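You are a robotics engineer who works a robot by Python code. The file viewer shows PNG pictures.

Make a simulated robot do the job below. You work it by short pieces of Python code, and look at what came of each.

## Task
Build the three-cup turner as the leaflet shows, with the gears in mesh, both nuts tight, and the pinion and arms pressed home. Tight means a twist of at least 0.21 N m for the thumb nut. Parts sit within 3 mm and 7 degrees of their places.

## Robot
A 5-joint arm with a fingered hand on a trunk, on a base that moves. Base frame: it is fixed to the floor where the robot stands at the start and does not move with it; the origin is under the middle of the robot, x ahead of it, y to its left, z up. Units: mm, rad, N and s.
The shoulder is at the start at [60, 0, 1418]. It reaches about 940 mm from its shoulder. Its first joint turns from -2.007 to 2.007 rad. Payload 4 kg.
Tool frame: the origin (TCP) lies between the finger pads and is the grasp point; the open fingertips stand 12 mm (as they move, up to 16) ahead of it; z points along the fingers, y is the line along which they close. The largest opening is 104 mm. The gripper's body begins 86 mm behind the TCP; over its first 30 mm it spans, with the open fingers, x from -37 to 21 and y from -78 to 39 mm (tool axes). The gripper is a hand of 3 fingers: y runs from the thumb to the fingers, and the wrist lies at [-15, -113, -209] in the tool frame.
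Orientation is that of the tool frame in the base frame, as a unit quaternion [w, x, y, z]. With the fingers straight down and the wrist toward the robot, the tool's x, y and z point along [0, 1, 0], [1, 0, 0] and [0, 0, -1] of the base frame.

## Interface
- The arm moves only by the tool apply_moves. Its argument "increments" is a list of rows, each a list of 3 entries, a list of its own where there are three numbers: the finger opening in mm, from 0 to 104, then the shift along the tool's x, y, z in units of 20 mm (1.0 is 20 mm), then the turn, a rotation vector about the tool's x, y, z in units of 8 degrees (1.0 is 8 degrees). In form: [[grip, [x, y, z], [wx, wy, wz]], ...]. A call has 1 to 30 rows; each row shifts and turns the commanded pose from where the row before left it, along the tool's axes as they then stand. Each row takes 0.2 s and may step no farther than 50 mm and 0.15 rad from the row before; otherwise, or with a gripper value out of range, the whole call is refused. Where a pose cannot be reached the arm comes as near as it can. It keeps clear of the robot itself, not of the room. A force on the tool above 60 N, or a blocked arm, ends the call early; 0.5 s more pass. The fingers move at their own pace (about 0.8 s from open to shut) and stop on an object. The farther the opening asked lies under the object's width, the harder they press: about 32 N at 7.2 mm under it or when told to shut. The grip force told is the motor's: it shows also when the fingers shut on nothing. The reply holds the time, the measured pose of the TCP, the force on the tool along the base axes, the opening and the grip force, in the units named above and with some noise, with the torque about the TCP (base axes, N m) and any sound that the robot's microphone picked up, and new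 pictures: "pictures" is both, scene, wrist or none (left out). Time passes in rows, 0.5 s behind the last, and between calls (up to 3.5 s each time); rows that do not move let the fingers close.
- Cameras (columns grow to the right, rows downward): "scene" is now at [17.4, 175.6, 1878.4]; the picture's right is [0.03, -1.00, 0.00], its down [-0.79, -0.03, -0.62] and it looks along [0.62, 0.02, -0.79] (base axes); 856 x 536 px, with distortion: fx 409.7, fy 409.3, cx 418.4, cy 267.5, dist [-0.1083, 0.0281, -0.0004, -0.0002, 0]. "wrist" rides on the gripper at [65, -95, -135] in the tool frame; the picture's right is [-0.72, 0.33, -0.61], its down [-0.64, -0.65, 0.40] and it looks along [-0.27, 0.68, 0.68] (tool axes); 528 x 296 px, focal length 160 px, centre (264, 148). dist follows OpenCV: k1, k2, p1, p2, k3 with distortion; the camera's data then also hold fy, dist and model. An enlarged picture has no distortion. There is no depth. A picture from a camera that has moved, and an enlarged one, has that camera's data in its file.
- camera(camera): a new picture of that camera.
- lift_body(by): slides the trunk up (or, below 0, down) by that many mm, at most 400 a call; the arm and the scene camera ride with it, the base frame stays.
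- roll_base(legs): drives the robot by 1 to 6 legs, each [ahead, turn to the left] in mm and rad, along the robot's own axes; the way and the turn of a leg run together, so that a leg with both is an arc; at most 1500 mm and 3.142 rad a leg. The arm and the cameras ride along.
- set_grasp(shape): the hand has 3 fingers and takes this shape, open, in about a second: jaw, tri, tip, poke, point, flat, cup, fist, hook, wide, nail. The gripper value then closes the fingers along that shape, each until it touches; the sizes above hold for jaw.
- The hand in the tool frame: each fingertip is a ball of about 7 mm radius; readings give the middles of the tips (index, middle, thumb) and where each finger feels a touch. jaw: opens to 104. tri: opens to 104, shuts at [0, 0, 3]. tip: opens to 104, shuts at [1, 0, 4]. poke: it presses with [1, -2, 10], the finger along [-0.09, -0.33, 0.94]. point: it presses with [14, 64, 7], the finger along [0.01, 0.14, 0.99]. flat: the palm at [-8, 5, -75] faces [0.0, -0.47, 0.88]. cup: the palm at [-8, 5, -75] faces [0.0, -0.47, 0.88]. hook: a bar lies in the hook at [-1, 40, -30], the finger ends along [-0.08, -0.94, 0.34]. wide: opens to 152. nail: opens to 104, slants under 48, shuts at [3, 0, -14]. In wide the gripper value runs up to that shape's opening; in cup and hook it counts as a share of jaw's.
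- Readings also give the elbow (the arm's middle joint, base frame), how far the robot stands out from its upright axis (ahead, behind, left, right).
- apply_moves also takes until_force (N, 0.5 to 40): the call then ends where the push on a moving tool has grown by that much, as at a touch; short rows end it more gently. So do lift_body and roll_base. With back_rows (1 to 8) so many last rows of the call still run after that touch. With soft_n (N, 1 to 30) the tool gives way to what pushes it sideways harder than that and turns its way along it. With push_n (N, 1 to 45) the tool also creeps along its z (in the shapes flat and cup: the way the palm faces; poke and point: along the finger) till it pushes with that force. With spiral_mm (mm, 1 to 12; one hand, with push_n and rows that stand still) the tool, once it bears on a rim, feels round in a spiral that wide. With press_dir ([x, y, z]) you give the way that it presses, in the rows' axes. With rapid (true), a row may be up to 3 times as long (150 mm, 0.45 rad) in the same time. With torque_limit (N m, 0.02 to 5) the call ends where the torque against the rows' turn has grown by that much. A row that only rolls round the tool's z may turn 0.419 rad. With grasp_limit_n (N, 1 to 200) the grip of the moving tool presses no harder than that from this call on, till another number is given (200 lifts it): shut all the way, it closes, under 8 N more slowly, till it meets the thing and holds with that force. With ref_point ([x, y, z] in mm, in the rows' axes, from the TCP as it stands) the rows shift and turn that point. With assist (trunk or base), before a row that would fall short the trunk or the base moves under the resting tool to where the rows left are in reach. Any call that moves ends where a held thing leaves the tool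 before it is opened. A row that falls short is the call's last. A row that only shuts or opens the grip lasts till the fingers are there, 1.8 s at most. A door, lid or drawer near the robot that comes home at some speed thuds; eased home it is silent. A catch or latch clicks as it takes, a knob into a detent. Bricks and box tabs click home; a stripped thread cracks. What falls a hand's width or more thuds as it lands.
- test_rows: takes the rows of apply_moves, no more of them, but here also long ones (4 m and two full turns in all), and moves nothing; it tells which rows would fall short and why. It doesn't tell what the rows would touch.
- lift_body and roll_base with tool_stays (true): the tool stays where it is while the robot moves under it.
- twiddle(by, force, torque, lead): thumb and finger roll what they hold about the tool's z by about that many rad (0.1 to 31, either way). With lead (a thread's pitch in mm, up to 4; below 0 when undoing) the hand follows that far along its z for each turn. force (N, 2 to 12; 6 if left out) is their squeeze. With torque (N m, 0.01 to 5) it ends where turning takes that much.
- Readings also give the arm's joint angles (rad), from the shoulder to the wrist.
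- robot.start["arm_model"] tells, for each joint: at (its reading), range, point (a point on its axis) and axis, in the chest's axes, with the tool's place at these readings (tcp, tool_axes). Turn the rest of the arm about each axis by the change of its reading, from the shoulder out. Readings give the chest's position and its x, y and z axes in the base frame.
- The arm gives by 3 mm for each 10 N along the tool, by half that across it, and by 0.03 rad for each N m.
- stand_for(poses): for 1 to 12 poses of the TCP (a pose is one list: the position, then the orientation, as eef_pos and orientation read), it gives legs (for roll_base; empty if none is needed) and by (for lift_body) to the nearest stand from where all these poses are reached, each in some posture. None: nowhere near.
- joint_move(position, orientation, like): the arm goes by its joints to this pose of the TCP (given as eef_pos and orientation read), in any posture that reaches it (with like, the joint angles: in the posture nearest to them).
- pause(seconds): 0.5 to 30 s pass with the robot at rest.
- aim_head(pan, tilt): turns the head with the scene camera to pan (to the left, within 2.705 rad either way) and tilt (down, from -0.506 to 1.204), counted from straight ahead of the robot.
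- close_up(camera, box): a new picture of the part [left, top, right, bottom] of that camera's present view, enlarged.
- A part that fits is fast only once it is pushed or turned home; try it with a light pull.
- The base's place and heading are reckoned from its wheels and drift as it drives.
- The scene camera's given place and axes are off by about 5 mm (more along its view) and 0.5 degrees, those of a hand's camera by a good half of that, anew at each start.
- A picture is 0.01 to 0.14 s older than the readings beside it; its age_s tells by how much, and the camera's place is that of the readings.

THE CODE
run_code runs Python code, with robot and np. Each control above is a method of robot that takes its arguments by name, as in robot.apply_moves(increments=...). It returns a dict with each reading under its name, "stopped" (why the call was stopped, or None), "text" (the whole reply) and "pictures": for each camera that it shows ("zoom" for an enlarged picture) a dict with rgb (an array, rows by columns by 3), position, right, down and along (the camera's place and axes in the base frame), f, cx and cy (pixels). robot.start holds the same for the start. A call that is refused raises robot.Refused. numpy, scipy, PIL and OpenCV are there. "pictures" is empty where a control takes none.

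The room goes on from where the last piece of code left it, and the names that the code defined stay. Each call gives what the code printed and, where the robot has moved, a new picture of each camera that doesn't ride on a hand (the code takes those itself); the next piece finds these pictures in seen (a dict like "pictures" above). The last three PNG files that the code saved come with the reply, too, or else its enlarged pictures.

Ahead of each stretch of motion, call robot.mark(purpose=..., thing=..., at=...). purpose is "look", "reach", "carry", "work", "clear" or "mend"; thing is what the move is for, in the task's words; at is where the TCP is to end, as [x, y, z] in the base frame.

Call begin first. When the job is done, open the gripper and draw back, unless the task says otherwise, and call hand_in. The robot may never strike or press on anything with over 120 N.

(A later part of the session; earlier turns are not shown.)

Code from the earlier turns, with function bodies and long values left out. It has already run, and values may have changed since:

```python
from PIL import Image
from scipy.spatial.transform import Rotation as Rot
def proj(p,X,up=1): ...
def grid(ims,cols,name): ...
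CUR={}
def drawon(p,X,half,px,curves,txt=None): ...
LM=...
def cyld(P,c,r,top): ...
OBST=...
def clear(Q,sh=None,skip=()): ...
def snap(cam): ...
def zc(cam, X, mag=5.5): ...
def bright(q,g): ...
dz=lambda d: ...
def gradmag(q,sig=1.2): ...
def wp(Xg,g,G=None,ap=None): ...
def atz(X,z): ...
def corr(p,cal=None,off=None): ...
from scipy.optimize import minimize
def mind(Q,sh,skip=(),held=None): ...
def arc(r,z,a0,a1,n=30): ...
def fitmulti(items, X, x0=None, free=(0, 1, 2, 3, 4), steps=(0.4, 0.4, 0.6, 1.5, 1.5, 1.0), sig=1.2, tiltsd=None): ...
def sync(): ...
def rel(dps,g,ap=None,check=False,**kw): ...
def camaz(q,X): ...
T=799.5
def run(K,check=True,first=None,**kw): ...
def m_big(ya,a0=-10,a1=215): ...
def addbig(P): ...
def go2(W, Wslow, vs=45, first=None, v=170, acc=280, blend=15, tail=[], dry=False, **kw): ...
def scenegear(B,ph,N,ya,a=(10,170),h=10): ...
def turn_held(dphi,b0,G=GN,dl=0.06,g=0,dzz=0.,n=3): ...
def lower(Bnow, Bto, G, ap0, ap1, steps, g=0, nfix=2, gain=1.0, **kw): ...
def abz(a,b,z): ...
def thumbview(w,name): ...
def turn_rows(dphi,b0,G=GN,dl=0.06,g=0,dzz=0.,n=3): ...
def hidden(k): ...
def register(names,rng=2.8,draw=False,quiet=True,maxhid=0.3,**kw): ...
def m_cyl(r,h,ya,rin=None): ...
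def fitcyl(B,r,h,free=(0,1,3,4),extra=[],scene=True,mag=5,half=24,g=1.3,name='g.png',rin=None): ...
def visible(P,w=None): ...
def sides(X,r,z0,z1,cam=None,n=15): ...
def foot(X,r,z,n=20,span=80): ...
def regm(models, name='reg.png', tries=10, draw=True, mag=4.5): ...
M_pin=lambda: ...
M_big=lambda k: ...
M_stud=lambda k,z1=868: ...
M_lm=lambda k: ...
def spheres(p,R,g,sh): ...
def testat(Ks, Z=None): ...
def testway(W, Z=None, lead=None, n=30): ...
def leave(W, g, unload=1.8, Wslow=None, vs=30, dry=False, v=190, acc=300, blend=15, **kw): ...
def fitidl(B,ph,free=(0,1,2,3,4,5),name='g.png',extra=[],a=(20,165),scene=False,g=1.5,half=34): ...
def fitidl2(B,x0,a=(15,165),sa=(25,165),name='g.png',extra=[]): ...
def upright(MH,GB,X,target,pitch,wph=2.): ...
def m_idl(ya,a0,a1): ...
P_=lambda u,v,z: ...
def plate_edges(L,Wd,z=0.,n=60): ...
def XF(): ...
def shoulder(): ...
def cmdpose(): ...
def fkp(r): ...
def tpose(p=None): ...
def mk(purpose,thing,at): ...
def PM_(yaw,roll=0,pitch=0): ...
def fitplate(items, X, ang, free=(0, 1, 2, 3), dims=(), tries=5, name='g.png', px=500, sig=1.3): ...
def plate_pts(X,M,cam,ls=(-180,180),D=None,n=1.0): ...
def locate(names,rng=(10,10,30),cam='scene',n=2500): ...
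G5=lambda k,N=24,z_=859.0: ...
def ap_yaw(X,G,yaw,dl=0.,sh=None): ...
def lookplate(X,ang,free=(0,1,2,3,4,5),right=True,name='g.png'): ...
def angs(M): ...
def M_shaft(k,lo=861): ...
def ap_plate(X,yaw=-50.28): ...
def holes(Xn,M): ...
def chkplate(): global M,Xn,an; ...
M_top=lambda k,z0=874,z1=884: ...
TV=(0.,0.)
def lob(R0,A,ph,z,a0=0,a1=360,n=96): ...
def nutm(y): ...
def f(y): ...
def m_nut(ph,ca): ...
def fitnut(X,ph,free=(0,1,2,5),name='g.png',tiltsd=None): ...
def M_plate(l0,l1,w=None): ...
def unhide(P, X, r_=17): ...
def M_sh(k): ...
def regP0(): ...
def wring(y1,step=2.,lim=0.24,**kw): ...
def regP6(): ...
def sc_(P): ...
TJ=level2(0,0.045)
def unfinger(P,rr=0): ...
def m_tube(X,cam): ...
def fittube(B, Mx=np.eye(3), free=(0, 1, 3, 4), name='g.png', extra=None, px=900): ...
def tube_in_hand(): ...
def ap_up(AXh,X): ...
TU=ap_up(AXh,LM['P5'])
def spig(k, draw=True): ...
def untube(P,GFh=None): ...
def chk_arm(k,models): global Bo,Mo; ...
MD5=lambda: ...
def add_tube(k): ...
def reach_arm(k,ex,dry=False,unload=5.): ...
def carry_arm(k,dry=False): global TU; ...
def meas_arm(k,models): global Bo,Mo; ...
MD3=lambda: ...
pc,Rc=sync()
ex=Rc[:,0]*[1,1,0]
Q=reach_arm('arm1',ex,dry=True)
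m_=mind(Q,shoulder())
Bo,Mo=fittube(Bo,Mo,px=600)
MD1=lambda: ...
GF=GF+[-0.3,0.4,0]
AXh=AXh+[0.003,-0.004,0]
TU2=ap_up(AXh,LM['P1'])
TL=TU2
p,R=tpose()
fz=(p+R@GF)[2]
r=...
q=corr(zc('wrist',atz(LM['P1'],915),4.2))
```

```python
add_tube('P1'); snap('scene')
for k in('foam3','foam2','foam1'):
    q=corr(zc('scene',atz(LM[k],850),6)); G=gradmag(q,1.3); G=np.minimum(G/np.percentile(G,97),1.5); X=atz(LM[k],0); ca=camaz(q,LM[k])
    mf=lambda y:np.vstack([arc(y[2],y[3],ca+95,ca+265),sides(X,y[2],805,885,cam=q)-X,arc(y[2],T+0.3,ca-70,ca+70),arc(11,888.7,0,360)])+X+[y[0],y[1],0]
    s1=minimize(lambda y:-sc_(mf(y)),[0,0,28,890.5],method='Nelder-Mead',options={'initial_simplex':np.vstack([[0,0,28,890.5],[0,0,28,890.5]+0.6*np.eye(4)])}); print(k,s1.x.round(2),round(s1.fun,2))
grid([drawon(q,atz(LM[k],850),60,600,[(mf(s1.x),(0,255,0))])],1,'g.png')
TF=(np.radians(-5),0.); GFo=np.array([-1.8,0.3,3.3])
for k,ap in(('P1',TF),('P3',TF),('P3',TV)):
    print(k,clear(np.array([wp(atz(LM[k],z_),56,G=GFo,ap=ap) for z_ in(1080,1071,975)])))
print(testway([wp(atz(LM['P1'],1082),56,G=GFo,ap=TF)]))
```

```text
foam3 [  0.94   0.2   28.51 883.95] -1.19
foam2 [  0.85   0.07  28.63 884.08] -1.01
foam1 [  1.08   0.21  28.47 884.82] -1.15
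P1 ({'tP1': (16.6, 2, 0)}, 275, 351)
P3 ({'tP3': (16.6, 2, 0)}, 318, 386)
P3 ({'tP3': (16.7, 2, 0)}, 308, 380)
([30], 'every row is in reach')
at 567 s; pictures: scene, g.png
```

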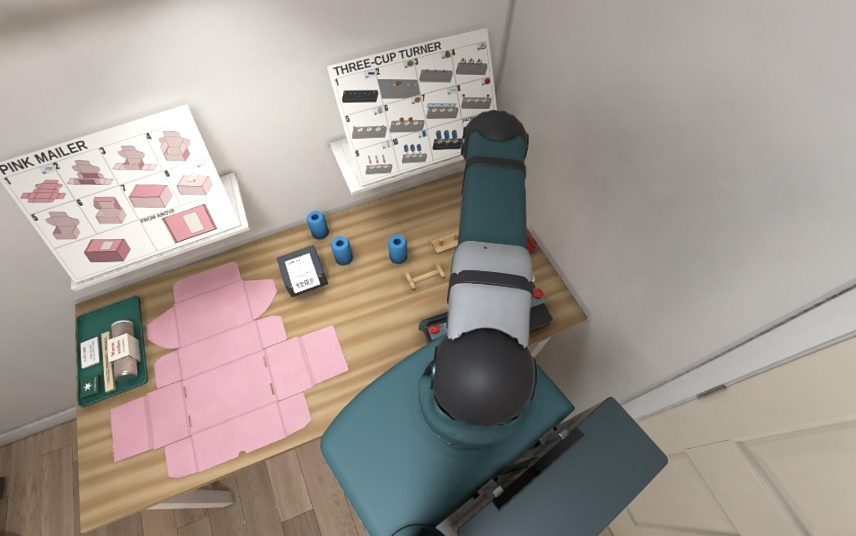

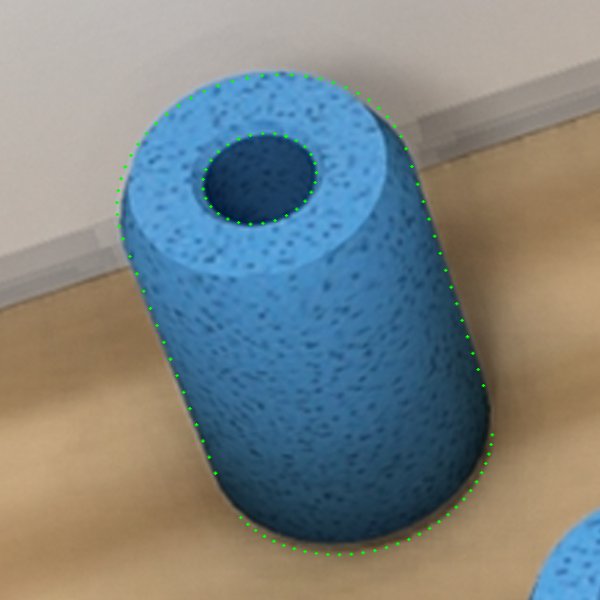

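```python
for k in('foam3','foam2','foam1'): LM[k]=LM[k]+[0.6,0.1,0]
pc,Rc=sync(); ex=Rc[:,0]*[1,1,0]; print(pc)
def reach_foam(k,first,ap,g0,unload,dry=False,mids=[]):
    X=atz(LM[k],852.5); e=(X-shoulder())*[1,1,0]; e/=np.linalg.norm(e)
    W=first+mids+[wp(atz(X,934)-e*6,84,G=GFo,ap=ap),wp(atz(X,905),84,G=GFo,ap=ap),wp(X+dz(24),82,G=GFo,ap=ap)]
    return leave(W,g0,unload=unload,Wslow=wp(X,74,G=GFo,ap=ap),vs=45,dry=dry,blend=12,v=180,acc=260)
F_=[list(pc+ex*42+dz(6))+list(TL)+[48]]
Q=reach_foam('foam3',F_,TF,46,0.8,dry=True); m_=mind(Q,shoulder()); ks=('tP1','tP3','foam3','foam2','shelf'); print(m_[:,[list(OBST).index(k) for k in ks]].min(0).round(0)); print(m_[:,list(OBST).index('foam3')].round(0))
```

```text
[647.211  89.027 966.311]
17 {'foam3': 5.0, 'tP1': 31.0}
every row is in reach
[ 11.  65.   5. 124.  46.]
[248. 239. 221. 186. 149. 114.  81.  53.  40.  35.  23.  12.  11.  10.   8.   6.   5.]
at 567 s; pictures: scene
```

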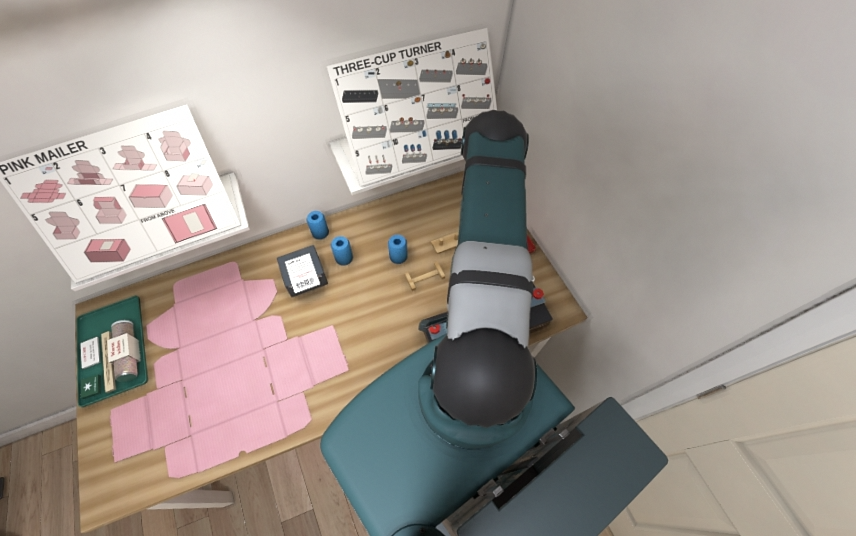

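```python
mk('reach','foam sleeve',atz(LM['foam3'],856))
r=reach_foam('foam3',F_,TF,46,0.8); TL=TF; print(r.get('touch'))
Image.fromarray(CUR['wrist']['rgb']).resize((1056,592)).save('w.png')
q=corr(zc('wrist',atz(LM['foam3'],848),2.6)); X=atz(LM['foam3'],0); ca=camaz(q,LM['foam3'])
grid([drawon(bright(q,1.2),atz(LM['foam3'],848),60,900,[(np.vstack([sides(X,28.3,805,876,cam=q),X+arc(28.3,T+2,ca-80,ca+80),X+arc(25,890,0,360),X+arc(11,888.7,0,360)]),(0,255,0))])],1,'g.png')
```

```text
17 {'foam3': 5.0, 'tP1': 31.0}
{'clock': 572.2, 'eef_pos': [824.4, 339.0, 855.5], 'contact_force': [0.4, 0.1, 1.0], 'ft_torque': [0.01, 0.03, -0.05], 'opening': 73.6, 'gripper_force': 0.0, 'fingertips': [[5.8, 44.2, 4.2], [-11.2, 44.6, 3.9], [0.4, -45.0, 2.6]], 'joint angles': [0.414, 1.696, 0.0, 1.105, 0.0, -0.222, 0.0], 'chest position': [318.4, -47.7, 1476.2], 'stopped': None}
  > joints allow a turn about the tool's z of: [0.0, 0.0]
   seen [830.41 327.66 855.92] fk [831.83 327.78 857.01] cmd [830.51 327.8  855.81] tilt [ 2.3 -3.   0.5]
None
at 572 s; pictures: scene, w.png, g.png
```

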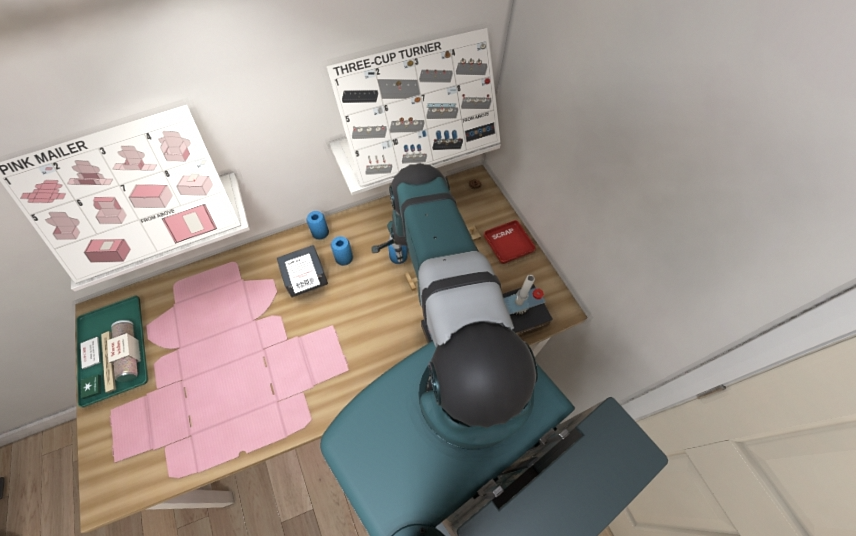

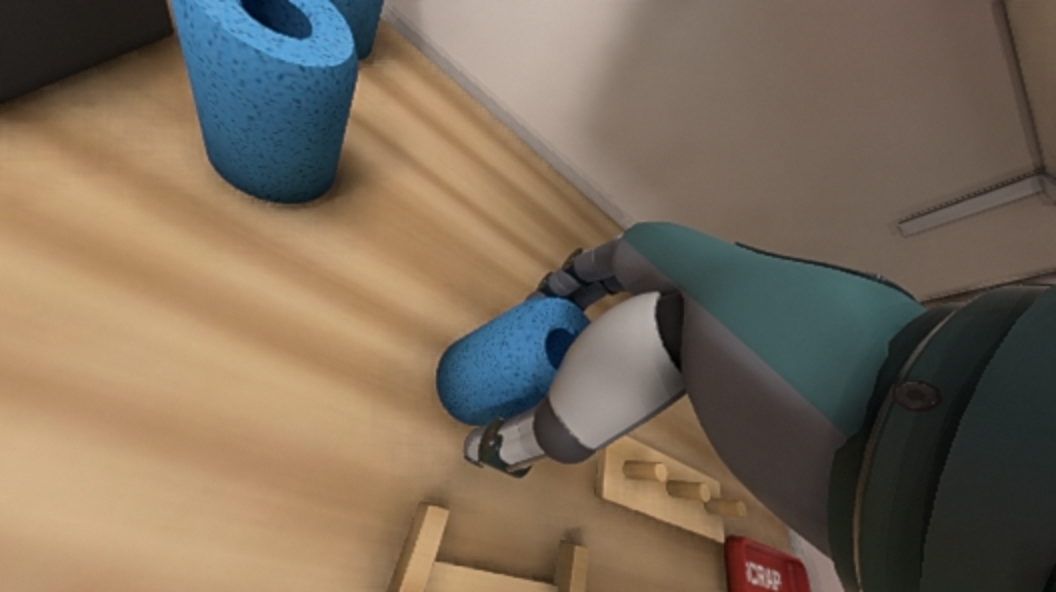

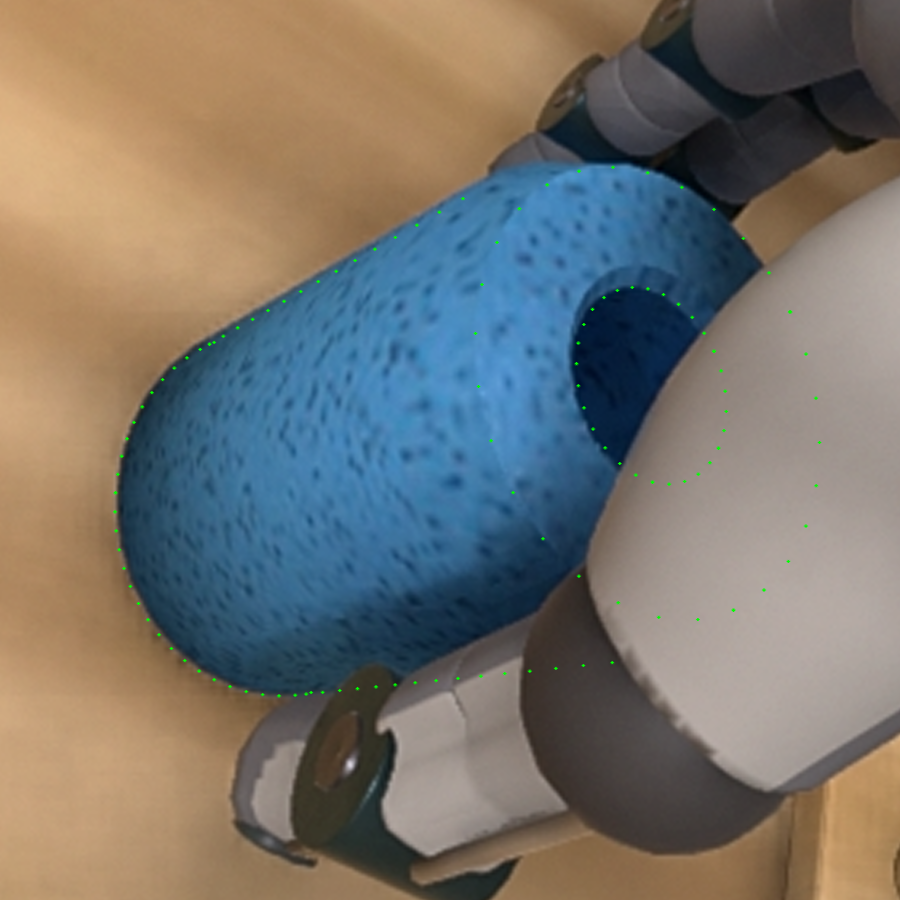

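```python
def m_foam(B,cam):
    d=cam[:2]-B[:2]; ca=np.degrees(np.arctan2(d[1],d[0])); e=np.degrees(np.arccos(28.2/np.linalg.norm(d)))
    S=np.array([[28.2*np.cos(np.radians(ca+s_*e)),28.2*np.sin(np.radians(ca+s_*e)),z_] for s_ in(-1,1) for z_ in np.linspace(5,72,22)])
    return np.vstack([S,arc(28.1,2.2,ca-74,ca+74,44),arc(25,90.5,ca-165,ca-100,16),arc(11,89.2,ca-170,ca-90,14),arc(13,90.5,ca-70,ca+20,12)])
def fitfoam(B,Mx=np.eye(3),free=(0,1,3,4),name='g.png',extra=None,px=800):
    q=corr(zc('wrist',B+Mx@[0,0,45],2.7)); m=m_foam(B,q['position']); k=unfinger(B+m@Mx.T,rr=1); uv=proj(corr(CUR['wrist']),B+m@Mx.T)
    k|=(uv[:,0]<290)&(uv[:,1]<178-(uv[:,0]-280)*0.9)&(uv[:,0]>262)
    rv=np.degrees(Rot.from_matrix(Mx).as_rotvec())
    x,Ps,sc=fitmulti([(q,lambda d:m[k])],B,x0=[0,0,0,rv[0],rv[1],0],free=free,steps=(0.7,0.7,0.7,0.7,0.7,1),sig=1.4)
    Bo=B+x[:3]; Mo=Rot.from_rotvec(np.radians([x[3],x[4],0])).as_matrix(); p,R=tpose(); ax=R.T@Mo[:,2]; f_=R.T@(Bo-p)
    print('foam foot',Bo.round(2),'tilt',x[3:5].round(2),'score',round(sc,2),'| foot in tool',f_.round(2),'axis at the tips',(f_+ax*(3.3-f_[2])/ax[2]).round(2))
    grid([drawon(bright(q,1.2),B+Mx@[0,0,45],60,px,[(Ps[0],(0,255,0))]+(extra or []))],1,name); return Bo,Mo
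Bo,Mo=fitfoam(atz(LM['foam3'],T),name='w.png',px=600)
r=rel([[0,0,0]],0,grasp_limit_n=8); print(r.get('touch'))
Bo,Mo=fitfoam(Bo,Mo); GF,AXh=tube_in_hand()
```

```text
foam foot [831.53 327.24 799.5 ] tilt [0.47 0.  ] score 1.19 | foot in tool [-0.98  5.42 56.17] axis at the tips [-1.33  0.77  3.3 ]
{'clock': 573.5, 'eef_pos': [824.4, 339.0, 855.6], 'contact_force': [0.1, -0.1, 0.2], 'ft_torque': [0.02, -0.03, 0.01], 'opening': 52.6, 'gripper_force': 7.3, 'fingertips': [[5.6, 32.9, 4.3], [-11.1, 32.8, 4.2], [-0.2, -35.2, 3.0]], 'joint angles': [0.414, 1.696, 0.0, 1.107, 0.0, -0.223, 0.0], 'chest position': [318.4, -47.7, 1476.2], 'stopped': None}
  > mean force: [0.05, 0.09, 0.06]
  > touch: [[5.1, 28.0, 3.5], [-9.1, 28.1, 4.5], [-1.7, -28.6, 2.2]]
  > joints allow a turn about the tool's z of: [0.0, 0.0]
[[5.1, 28.0, 3.5], [-9.1, 28.1, 4.5], [-1.7, -28.6, 2.2]]
foam foot [830.79 326.55 799.5 ] tilt [0.29 0.25] score 1.18 | foot in tool [-1.14  4.33 56.41] axis at the tips [-1.48 -0.04  3.3 ]
at 573 s; pictures: scene, w.png, g.png
```

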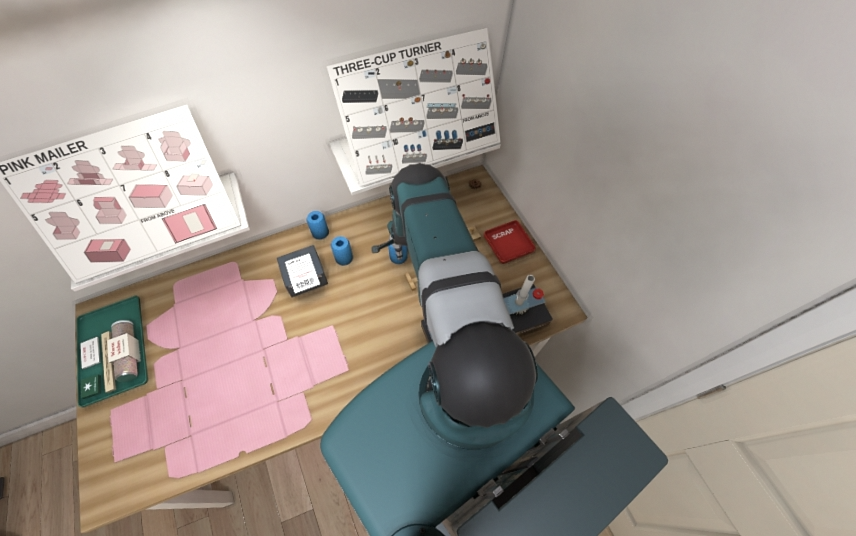

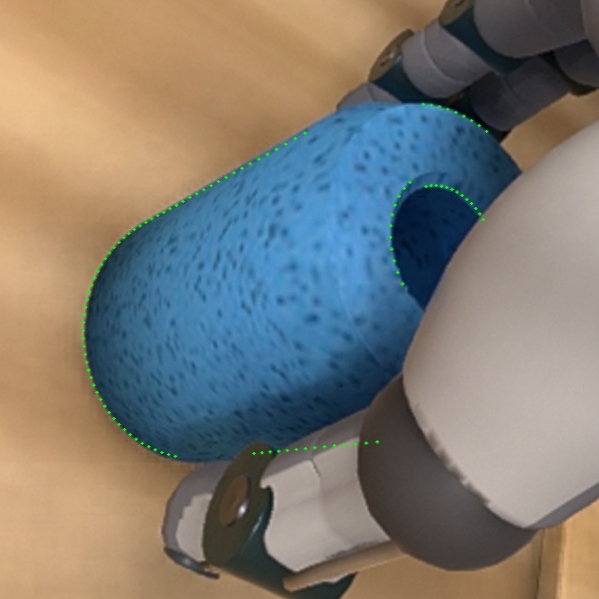

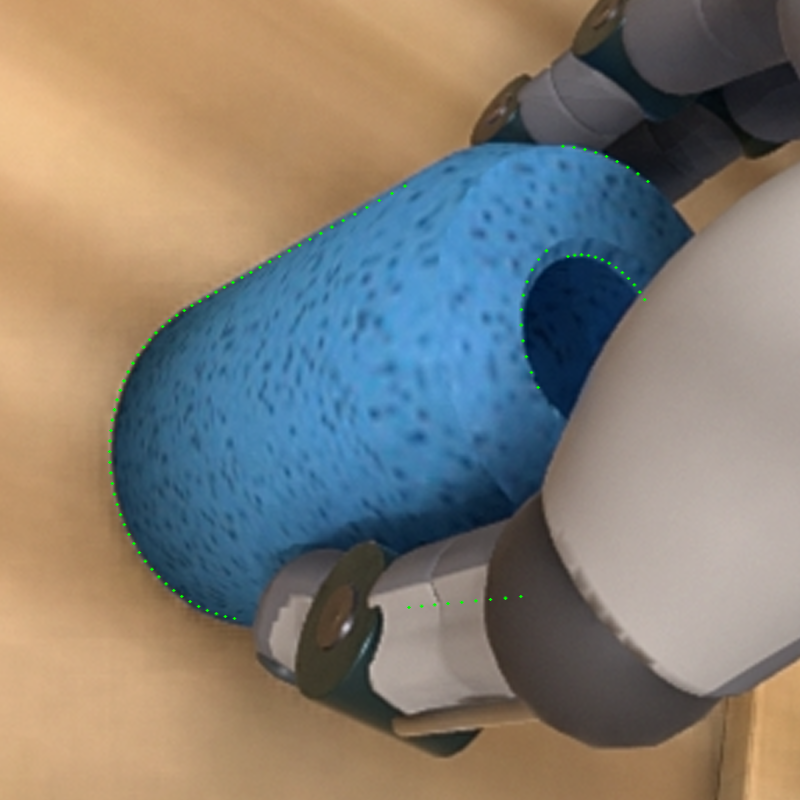

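```python
OBST.pop('foam3',None)
def carry_foam(k,dry=False,zt=1033,mids=None):
    global TU
    pc,Rc=sync(); TU=ap_up(AXh,LM[k]); B=pc+Rc@GF; HF=[list(GF+AXh*s_)+[30] for s_ in (25,45,65)]+[list(GF+AXh*4+[22*np.cos(t),22*np.sin(t),0])+[7] for t in np.linspace(0,6.28,9)[:-1]]
    X=atz(LM[k],zt); u=(B-X)*[1,1,0]; L=np.linalg.norm(u); u/=L
    W=[list(pc+dz(30))+list(TL)+[0]]+(mids or [])+[wp(X+u*75+dz(-2),0,G=GF,ap=TU),wp(X,0,G=GF,ap=TU)]
    Q=go2(W,wp(atz(X,1021),0,G=GF,ap=TU),vs=25,v=190,acc=280,blend=16,dry=True); m_=mind(Q,shoulder(),held=HF); print({k_:v_ for k_,v_ in zip(OBST,m_.min(0).round(0).tolist()) if v_<45})
    if dry: print(np.c_[Q[:,:3],m_[:,[list(OBST).index(k_) for k_ in('tP1','tP3','tP5','shelf')]]].round(0)); return Q
    return run(Q)
Q=carry_foam('P3',dry=True)
```

```text
19 ({}, 314, 627)
every row is in reach
{'table': 25.0, 'tP3': 4.0}
[[ 830.  328.  862.  172.  219.  290.   84.]
 [ 830.  328.  878.  178.  224.  293.   73.]
 [ 824.  312.  899.  173.  217.  286.   72.]
 [ 814.  285.  921.  163.  204.  273.   79.]
 [ 803.  257.  944.  157.  194.  261.   93.]
 [ 793.  229.  967.  148.  182.  247.  109.]
 [ 782.  201.  989.  130.  160.  225.  133.]
 [ 772.  173. 1012.  111.  134.  200.  160.]
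 [ 761.  145. 1035.   88.  104.  172.  187.]
 [ 751.  117. 1058.   69.   75.  146.  215.]
 [ 740.   89. 1080.   57.   49.  121.  243.]
 [ 728.   56. 1088.   54.   25.   96.  277.]
 [ 718.   30. 1089.   57.   17.   78.  303.]
 [ 712.   15. 1089.   63.   16.   68.  319.]
 [ 710.   10. 1090.   66.   16.   65.  325.]
 [ 710.   10. 1085.   64.   12.   63.  324.]
 [ 710.   10. 1082.   63.    8.   63.  324.]
 [ 710.   10. 1079.   62.    6.   62.  324.]
 [ 710.   10. 1078.   62.    4.   62.  324.]]
at 573 s; pictures: scene
```

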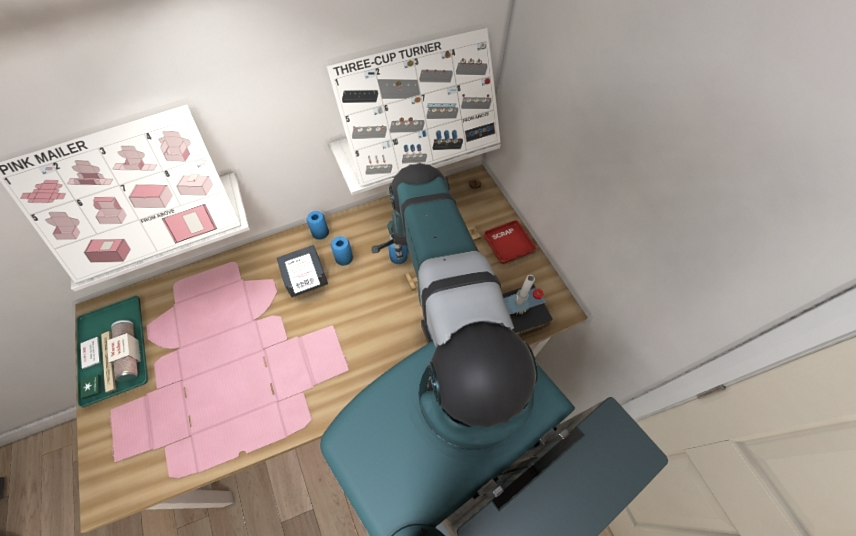

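```python
mk('carry','foam sleeve',atz(LM['P3'],975))
r=carry_foam('P3'); TL=TU; print(r.get('touch'))
Image.fromarray(CUR['wrist']['rgb']).resize((1056,592)).save('w.png')
def unfoam(P):
    p,R=tpose(); B=p+R@GF; c=corr(CUR['wrist'])['position']; L=np.linalg.norm(P-c,axis=1); u=(P-c)/L[:,None]; keep=unfinger(P)
    for s_ in range(0,91,6):
        b=B+R@AXh*s_; t=(b[2]-c[2])/u[:,2]; keep&=~((np.linalg.norm((c+u*t[:,None]-b)[:,:2],axis=1)<29.5)&(t<L))
    return keep
def placed_tube(k,px=800,name='t.png'):
    # a tube on its gear: the foot stays near the gear's axis, the lean is free
    B=atz(LM[k],881.3); q=corr(zc('wrist',B+dz(55),5.2)); m=m_tube(B,q['position']); m=m[unfoam(B+m)]
    x,Ps,sc=fitmulti([(q,lambda d:m)],B,free=(0,1,3,4),steps=(0.4,0.4,0.6,0.6,0.6,1))
    Mt=Rot.from_rotvec(np.radians([x[3],x[4],0])).as_matrix(); top=B+x[:3]+Mt[:,2]*130; print('tube',k,'foot off',x[:2].round(2),'lean',x[3:5].round(2),'top',top.round(2),'score',round(sc,2))
    grid([drawon(bright(q,1.1),B+dz(55),45,px,[(Ps[0],(0,255,0))])],1,name); return top,Mt
```

```text
19 ({}, 314, 627)
every row is in reach
{'table': 25.0, 'tP3': 4.0}
{'clock': 577.6, 'eef_pos': [711.3, 17.0, 1078.4], 'contact_force': [-0.5, -0.4, 0.1], 'ft_torque': [0.05, 0.0, -0.03], 'opening': 52.0, 'gripper_force': 8.3, 'fingertips': [[6.1, 31.8, 3.7], [-11.0, 32.8, 3.7], [-0.2, -35.2, 3.0]], 'joint angles': [1.007, 0.92, 0.0, 2.405, 0.0, -0.745, -0.014], 'chest position': [318.4, -47.8, 1476.2], 'stopped': None}
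  > touch: [[4.8, 28.2, 4.7], [-9.8, 26.3, 3.2], [-1.4, -29.2, 1.6]]
  > joints allow a turn about the tool's z of: [0.0, 0.0]
   seen [ 709.14    7.57 1078.46] fk [ 710.07    7.81 1078.4 ] cmd [ 710.49    9.7  1077.57] tilt [-1.4  2.6 -1.3]
[[4.8, 28.2, 4.7], [-9.8, 26.3, 3.2], [-1.4, -29.2, 1.6]]
at 578 s; pictures: scene, w.png
```

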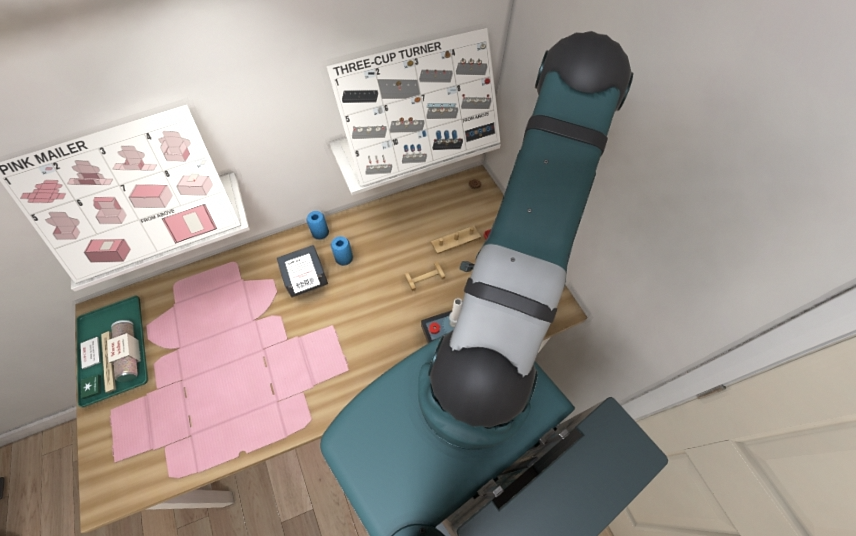

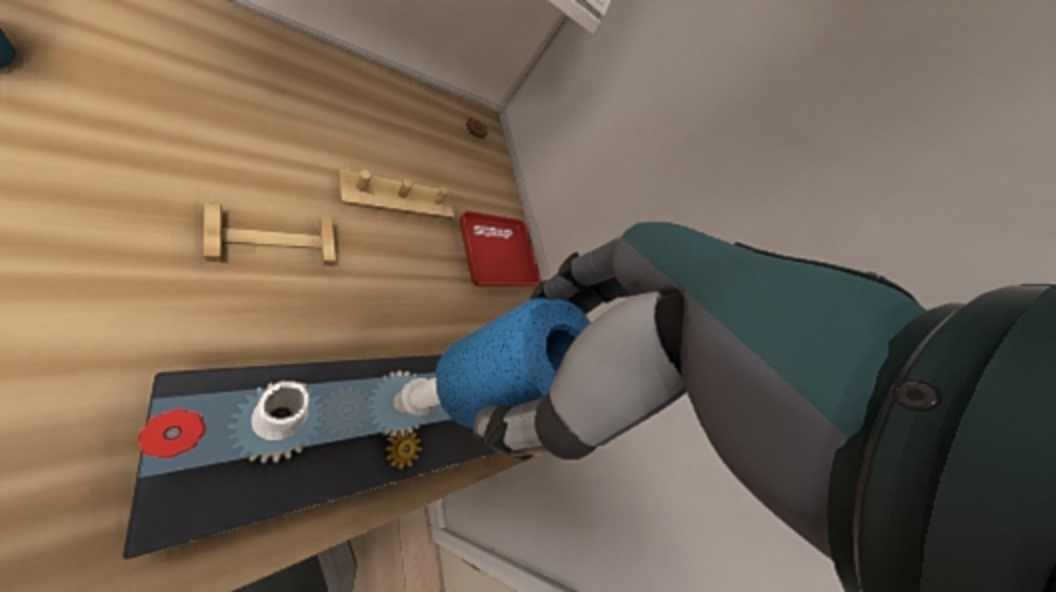

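```python
def untubes(P,ks=('P1','P3','P5'),foams=()):
    c=corr(CUR['wrist'])['position']; L=np.linalg.norm(P-c,axis=1); u=(P-c)/L[:,None]; keep=unfoam(P)
    for k in ks:
        for z_,r_ in [(z_,12) for z_ in range(884,1013,6)]+[(913,17.5),(918,17.5)]+([(z_,30) for z_ in range(918,1012,8)] if k in foams else []):
            t=(z_-c[2])/u[:,2]; keep&=~((np.linalg.norm((c+u*t[:,None]-LM[k])[:,:2],axis=1)<r_)&(t<L)&(t>0))
    return P[keep]
NUT0=lambda:lob(14.86,0.47,-53.7,-1.15,n=80)+[609.0,129.6,888.5]
def meas_foam(k,models,foams=()):
    global Bo,Mo,TT,MT
    regm([untubes(m_,foams=foams) for m_ in models if len(m_)]); p,R=tpose()
    M_=Rot.align_vectors([R@AXh],[[0,0,1.]])[0].as_matrix(); Bo,Mo=fitfoam(p+R@GF,M_,px=600); TT,MT=placed_tube(k); print('foam foot - tube top',(Bo-TT).round(2))
meas_foam('P3',[M_big('P1'),M_big('P3'),M_pin(),M_plate(-110,0),M_plate(-150,-110),NUT0()])
q=corr(zc('wrist',atz(LM['P1'],1011),5)); x,Ps,sc=fitmulti([(q,lambda d:np.vstack([arc(7.7,0,0,360,40),arc(9.7,0,0,360,40)]))],atz(LM['P1'],1011.3),free=(0,1),steps=(1,1,1,1,1,1)); print('top of left tube',x[:2].round(2),sc)
```

```text
jig [-0.41  1.64  0.22  2.16 -1.47  0.83] [0.53 0.88 1.26 0.89 0.96 0.98]
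foam foot [ 708.69    7.76 1022.03] tilt [0.36 0.08] score 1.0 | foot in tool [-1.14  4.63 56.39] axis at the tips [-1.77  0.29  3.3 ]
tube P3 foot off [-3.4   3.14] lean [4.6  4.43] top [ 716.81    0.92 1010.49] score 0.99
foam foot - tube top [-8.12  6.85 11.54]
top of left tube [-0.84  0.13] 1.2882473468780518
at 578 s; pictures: reg.png, g.png, t.png
```

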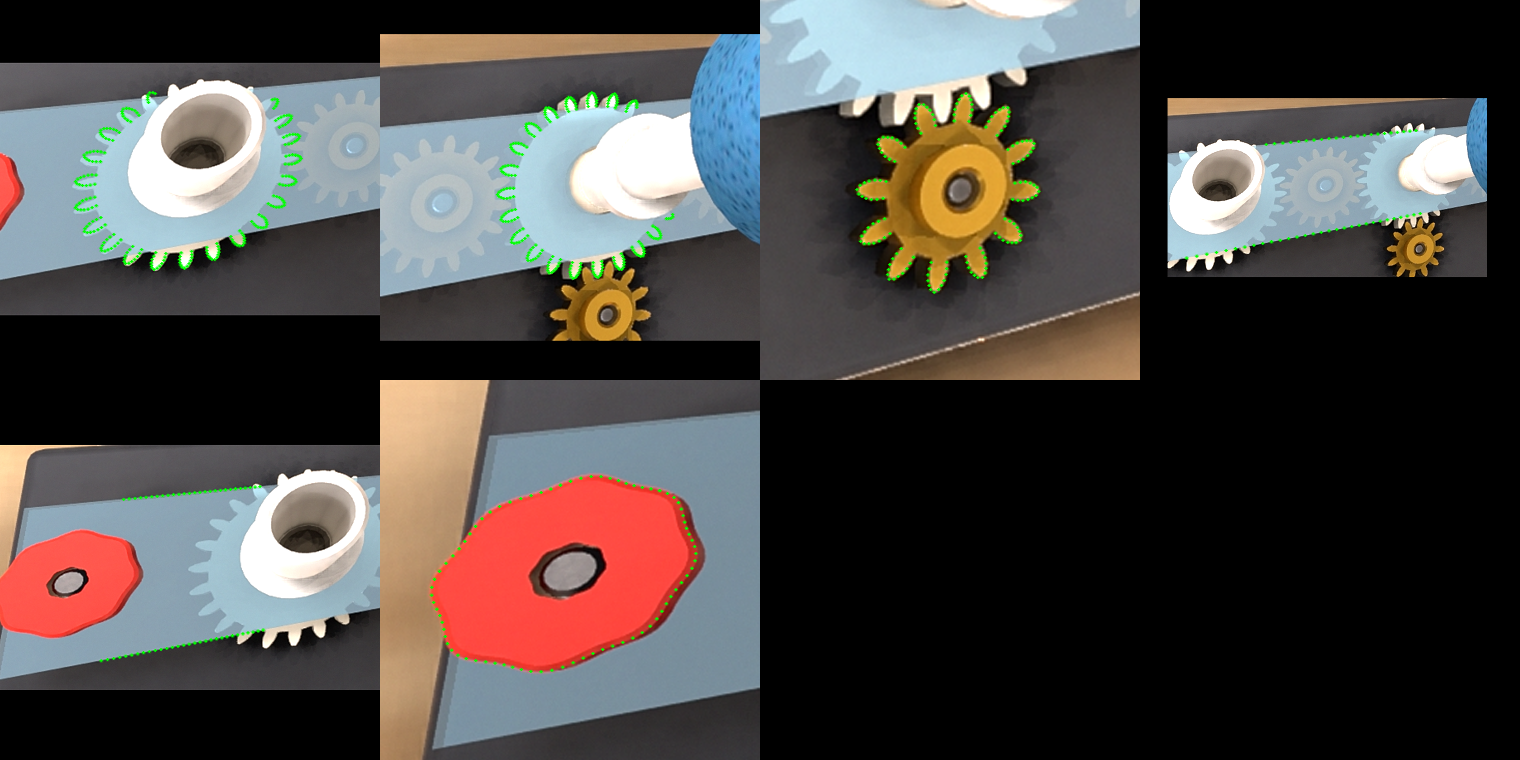

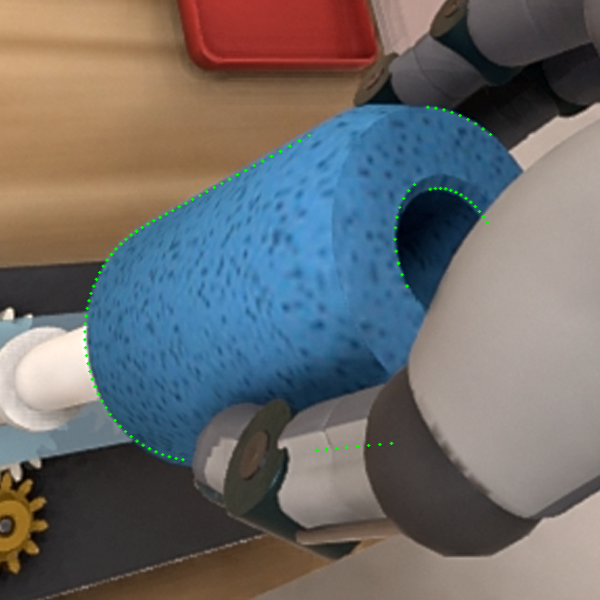

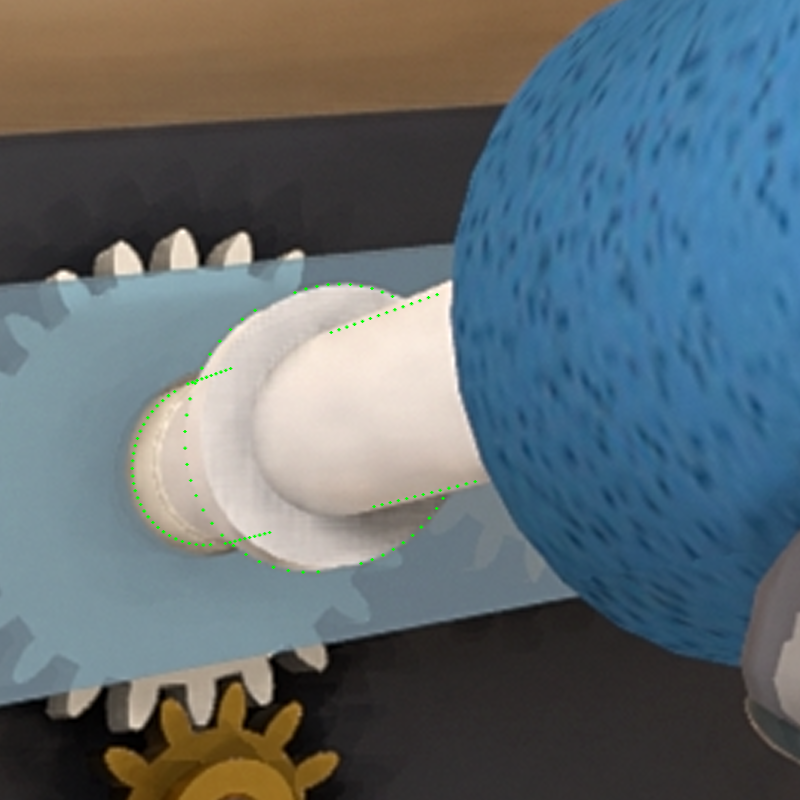

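```python
def placed_tube(k,px=800,name='t.png',off=(0,0)):
    B=atz(LM[k],881.3)+[off[0],off[1],0]; q=corr(zc('wrist',B+dz(55),5.2)); m=m_tube(B,q['position']); m=m[unfoam(B+m)&(m[:,2]>20)]
    ca=camaz(q,B); m=np.vstack([m[(m[:,2]>32)],arc(16.1,36.4,ca-85,ca+85,30),arc(10.25,36.9,ca-80,ca+80,20)])
    x,Ps,sc=fitmulti([(q,lambda d:m)],B,free=(3,4),steps=(0.4,0.4,0.6,0.4,0.4,1))
    Mt=Rot.from_rotvec(np.radians([x[3],x[4],0])).as_matrix(); top=B+x[:3]+Mt[:,2]*130; print('tube',k,'lean',x[3:5].round(2),'top',top.round(2),'score',round(sc,2))
    grid([drawon(bright(q,1.0),B+dz(55),45,px,[(Ps[0],(0,255,0)),(B+m,(255,0,0))])],1,name); return top,Mt
TT,MT=placed_tube('P3',off=(-0.3,0.3)); print((Bo-TT).round(2))
```

```text
tube P3 lean [ 0.16 -0.47] top [ 708.81    8.13 1011.3 ] score 0.97
[-0.12 -0.37 10.74]
at 578 s; pictures: t.png
```

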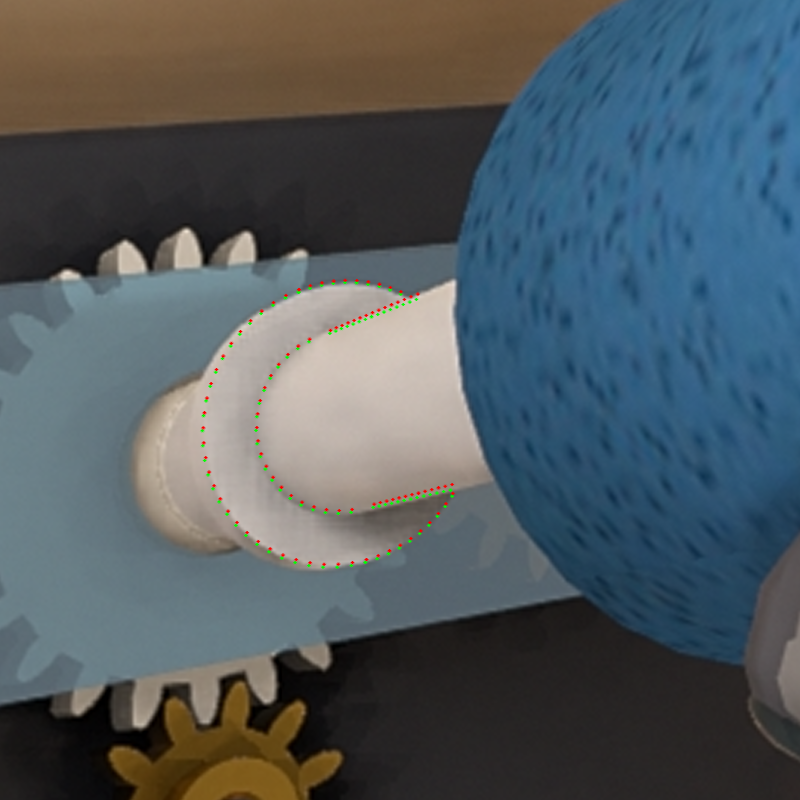

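```python
GF,AXh=tube_in_hand()
r=lower(Bo,Bo+[-0.5,0,0],GF,TU,TU,[3,4,4,4,4]+[5]*17+[2,2],g=0,nfix=2,gain=1,until_force=4); print(r.get('touch'),r.get('heard'))
p,R=tpose(); print('foot z',(p+R@GF)[2]); q=corr(zc('wrist',p+R@GF+dz(30),2.5)); Image.fromarray(q['rgb']).resize((1056,592)).save('w.png')
```

```text
{'clock': 583.1, 'eef_pos': [710.7, 18.0, 972.5], 'contact_force': [0.9, 0.1, 1.7], 'ft_torque': [0.01, -0.06, -0.03], 'opening': 51.2, 'gripper_force': 8.0, 'fingertips': [[6.1, 31.8, 3.7], [-10.7, 32.0, 3.5], [0.2, -34.6, 3.2]], 'joint angles': [1.005, 1.272, 0.0, 2.176, 0.0, -0.871, -0.014], 'chest position': [318.3, -47.8, 1476.1], 'stopped': "stopped in row 24: the force on the tool changed by as much as was asked; the commanded pose now lies on the row's line, as far along as the tool got"}
  > touch: [[4.3, 28.6, 4.4], [-9.7, 27.4, 3.9], [-2.0, -28.5, 2.6]]
  > joints allow a turn about the tool's z of: [0.0, 0.0]
  > stopped in row 24: the force on the tool changed by as much as was asked; the commanded pose now lies on the row's line, as far along as the tool got
   seen [709.96   8.47 972.59] fk [709.88   8.54 973.05] cmd [709.85   9.28 969.58] tilt [-2.   0.3  0.8]
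[[4.3, 28.6, 4.4], [-9.7, 27.4, 3.9], [-2.0, -28.5, 2.6]] None
foot z 916.0264660411362
at 583 s; pictures: scene, w.png
```

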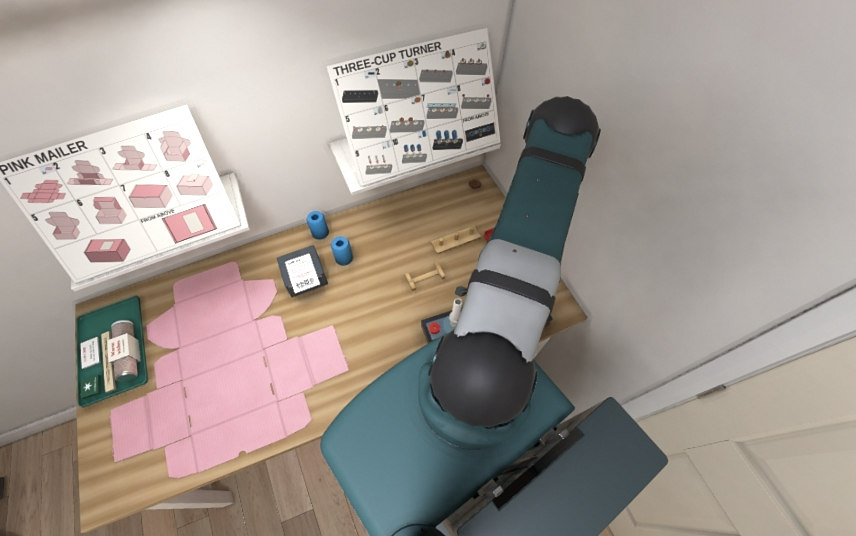

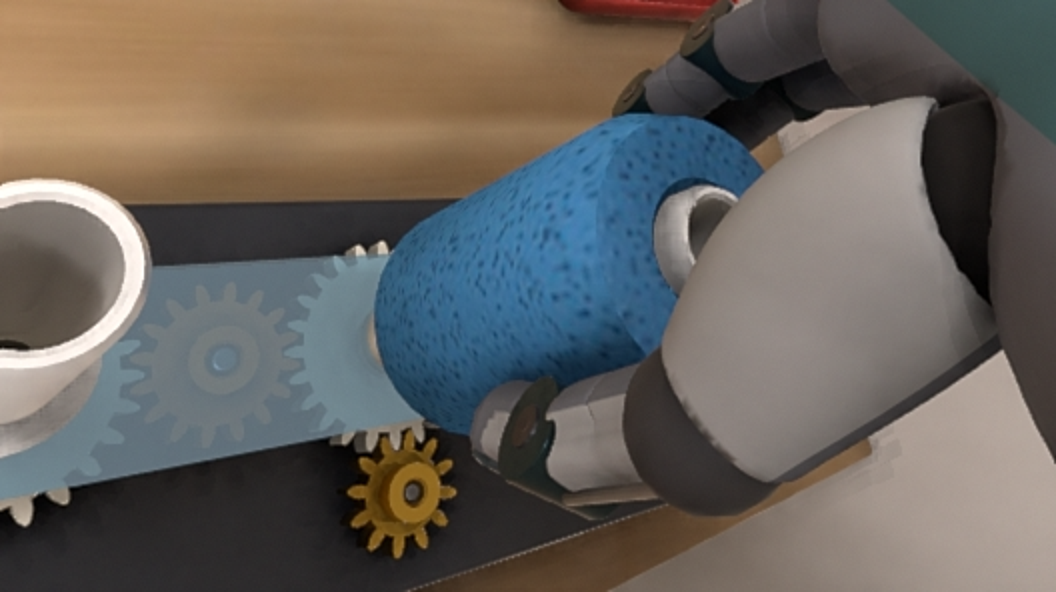

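```python
def add_foam(k): OBST['t'+k]=lambda Q,c=LM[k].copy():np.minimum(cyld(Q,c,10.5,1011.5),cyld(Q,c,28.5,1008.5))
add_foam('P3'); pc,Rc=sync()
F_=[list(pc+dz(70))+list(TL)+[80]]; MID=[[722,150,1036,TF[0],0,84],[738,380,960,TF[0],0,84]]
Q=reach_foam('foam2',F_,TF,78,0.6,dry=True,mids=MID); m_=mind(Q,shoulder()); ks=('tP1','tP3','foam2','foam1','shelf','box'); print(np.c_[Q[:,:3],m_[:,[list(OBST).index(k) for k in ks]]].round(0)); print(clear(Q)[1:])
```

```text
24 {'shelf': 19.0, 'foam1': 38.0, 'foam2': 5.0, 'tP3': 10.0, 'tP1': 22.0}
every row is in reach
[[ 710.    8.  978.   56.    9.  449.  567.  322.  468.]
 [ 710.    8.  993.   57.   10.  453.  570.  319.  476.]
 [ 710.    8. 1018.   59.   10.  459.  577.  315.  490.]
 [ 711.   21. 1042.   56.   24.  452.  569.  302.  491.]
 [ 714.   57. 1040.   33.   38.  414.  530.  272.  459.]
 [ 717.   92. 1039.   22.   55.  376.  492.  242.  424.]
 [ 720.  127. 1037.   30.   79.  340.  454.  212.  389.]
 [ 723.  161. 1032.   51.  105.  303.  416.  185.  354.]
 [ 725.  195. 1021.   76.  132.  265.  378.  160.  318.]
 [ 727.  228. 1010.  105.  160.  228.  340.  137.  284.]
 [ 730.  261.  999.  134.  189.  191.  303.  117.  250.]
 [ 732.  295.  988.  164.  218.  155.  266.   97.  218.]
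 [ 734.  328.  977.  195.  249.  120.  230.   78.  189.]
 [ 737.  361.  966.  220.  268.   86.  194.   58.  161.]
 [ 741.  395.  957.  239.  289.   58.  158.   38.  137.]
 [ 748.  429.  949.  262.  312.   43.  123.   21.  116.]
 [ 755.  462.  942.  288.  338.   36.   88.   19.   95.]
 [ 761.  486.  924.  298.  348.   23.   58.   26.   74.]
 [ 763.  489.  900.  285.  337.   12.   46.   29.   64.]
 [ 763.  489.  880.  272.  325.   11.   39.   38.   60.]
 [ 763.  489.  871.  266.  320.   10.   38.   41.   58.]
 [ 763.  489.  864.  261.  316.    8.   38.   44.   56.]
 [ 763.  489.  858.  257.  312.    6.   39.   46.   55.]
 [ 763.  489.  856.  255.  310.    5.   39.   47.   54.]]
(343, 676)
at 583 s; pictures: scene
```

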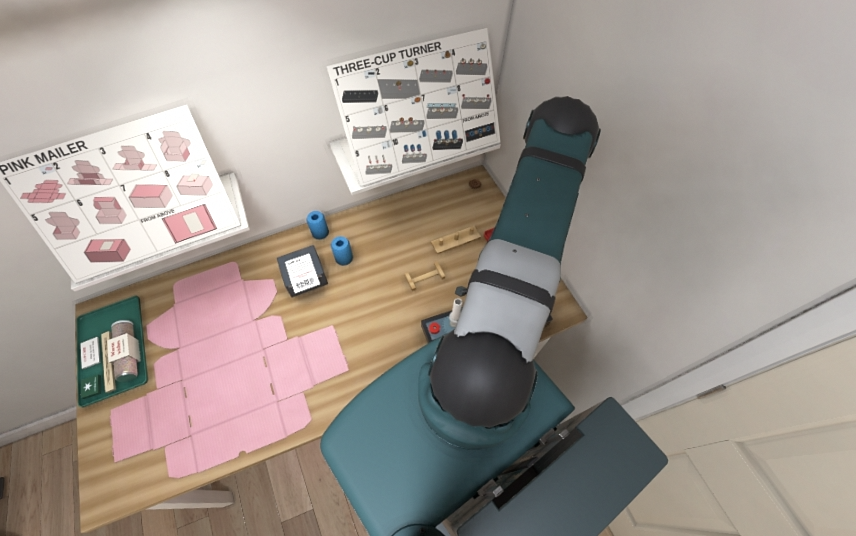

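```python
MID=[[716,150,1037,TF[0],0,84],[712,410,938,TF[0],0,84]]
Q=reach_foam('foam2',F_,TF,78,0.6,dry=True,mids=MID); m_=mind(Q,shoulder()); print(m_[:,[list(OBST).index(k) for k in ks]].min(0).round(0))
assert m_[:,list(OBST).index('shelf')].min()>20 and m_[:,list(OBST).index('tP1')].min()>15
mk('reach','foam sleeve',atz(LM['foam2'],856))
r=reach_foam('foam2',F_,TF,78,0.6,mids=MID); print(r.get('touch')); TL=TF
Bo,Mo=fitfoam(atz(LM['foam2'],T),px=600)
snap('scene'); z=zc('scene',atz(LM['P3'],930),4); Image.fromarray(z['rgb']).save('s.png')
```

```text
24 {'shelf': 26.0, 'foam1': 38.0, 'foam2': 5.0, 'tP3': 10.0, 'tP1': 22.0}
every row is in reach
[22.  9.  5. 38. 26. 54.]
24 {'shelf': 26.0, 'foam1': 38.0, 'foam2': 5.0, 'tP3': 10.0, 'tP1': 22.0}
{'clock': 589.3, 'eef_pos': [750.7, 496.7, 856.0], 'contact_force': [-0.1, 0.7, 0.0], 'ft_torque': [-0.02, 0.02, -0.03], 'opening': 75.4, 'gripper_force': 0.0, 'fingertips': [[6.5, 44.1, 3.2], [-11.7, 44.0, 4.4], [0.0, -44.6, 2.8]], 'joint angles': [0.138, 1.831, 0.0, 0.742, 0.0, 0.01, 0.007], 'chest position': [318.3, -47.6, 1476.2], 'stopped': None}
  > joints allow a turn about the tool's z of: [0.0, 0.0]
   seen [761.45 487.52 856.91] fk [760.77 487.57 855.76] cmd [763.41 488.81 855.81] tilt [ 1.7  2.4 -3.4]
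None
foam foot [765.23 488.22 799.5 ] tilt [0.02 0.53] score 1.16 | foot in tool [-2.52  8.06 56.92] axis at the tips [-2.75  3.67  3.3 ]
at 589 s; pictures: scene, g.png, s.png
```

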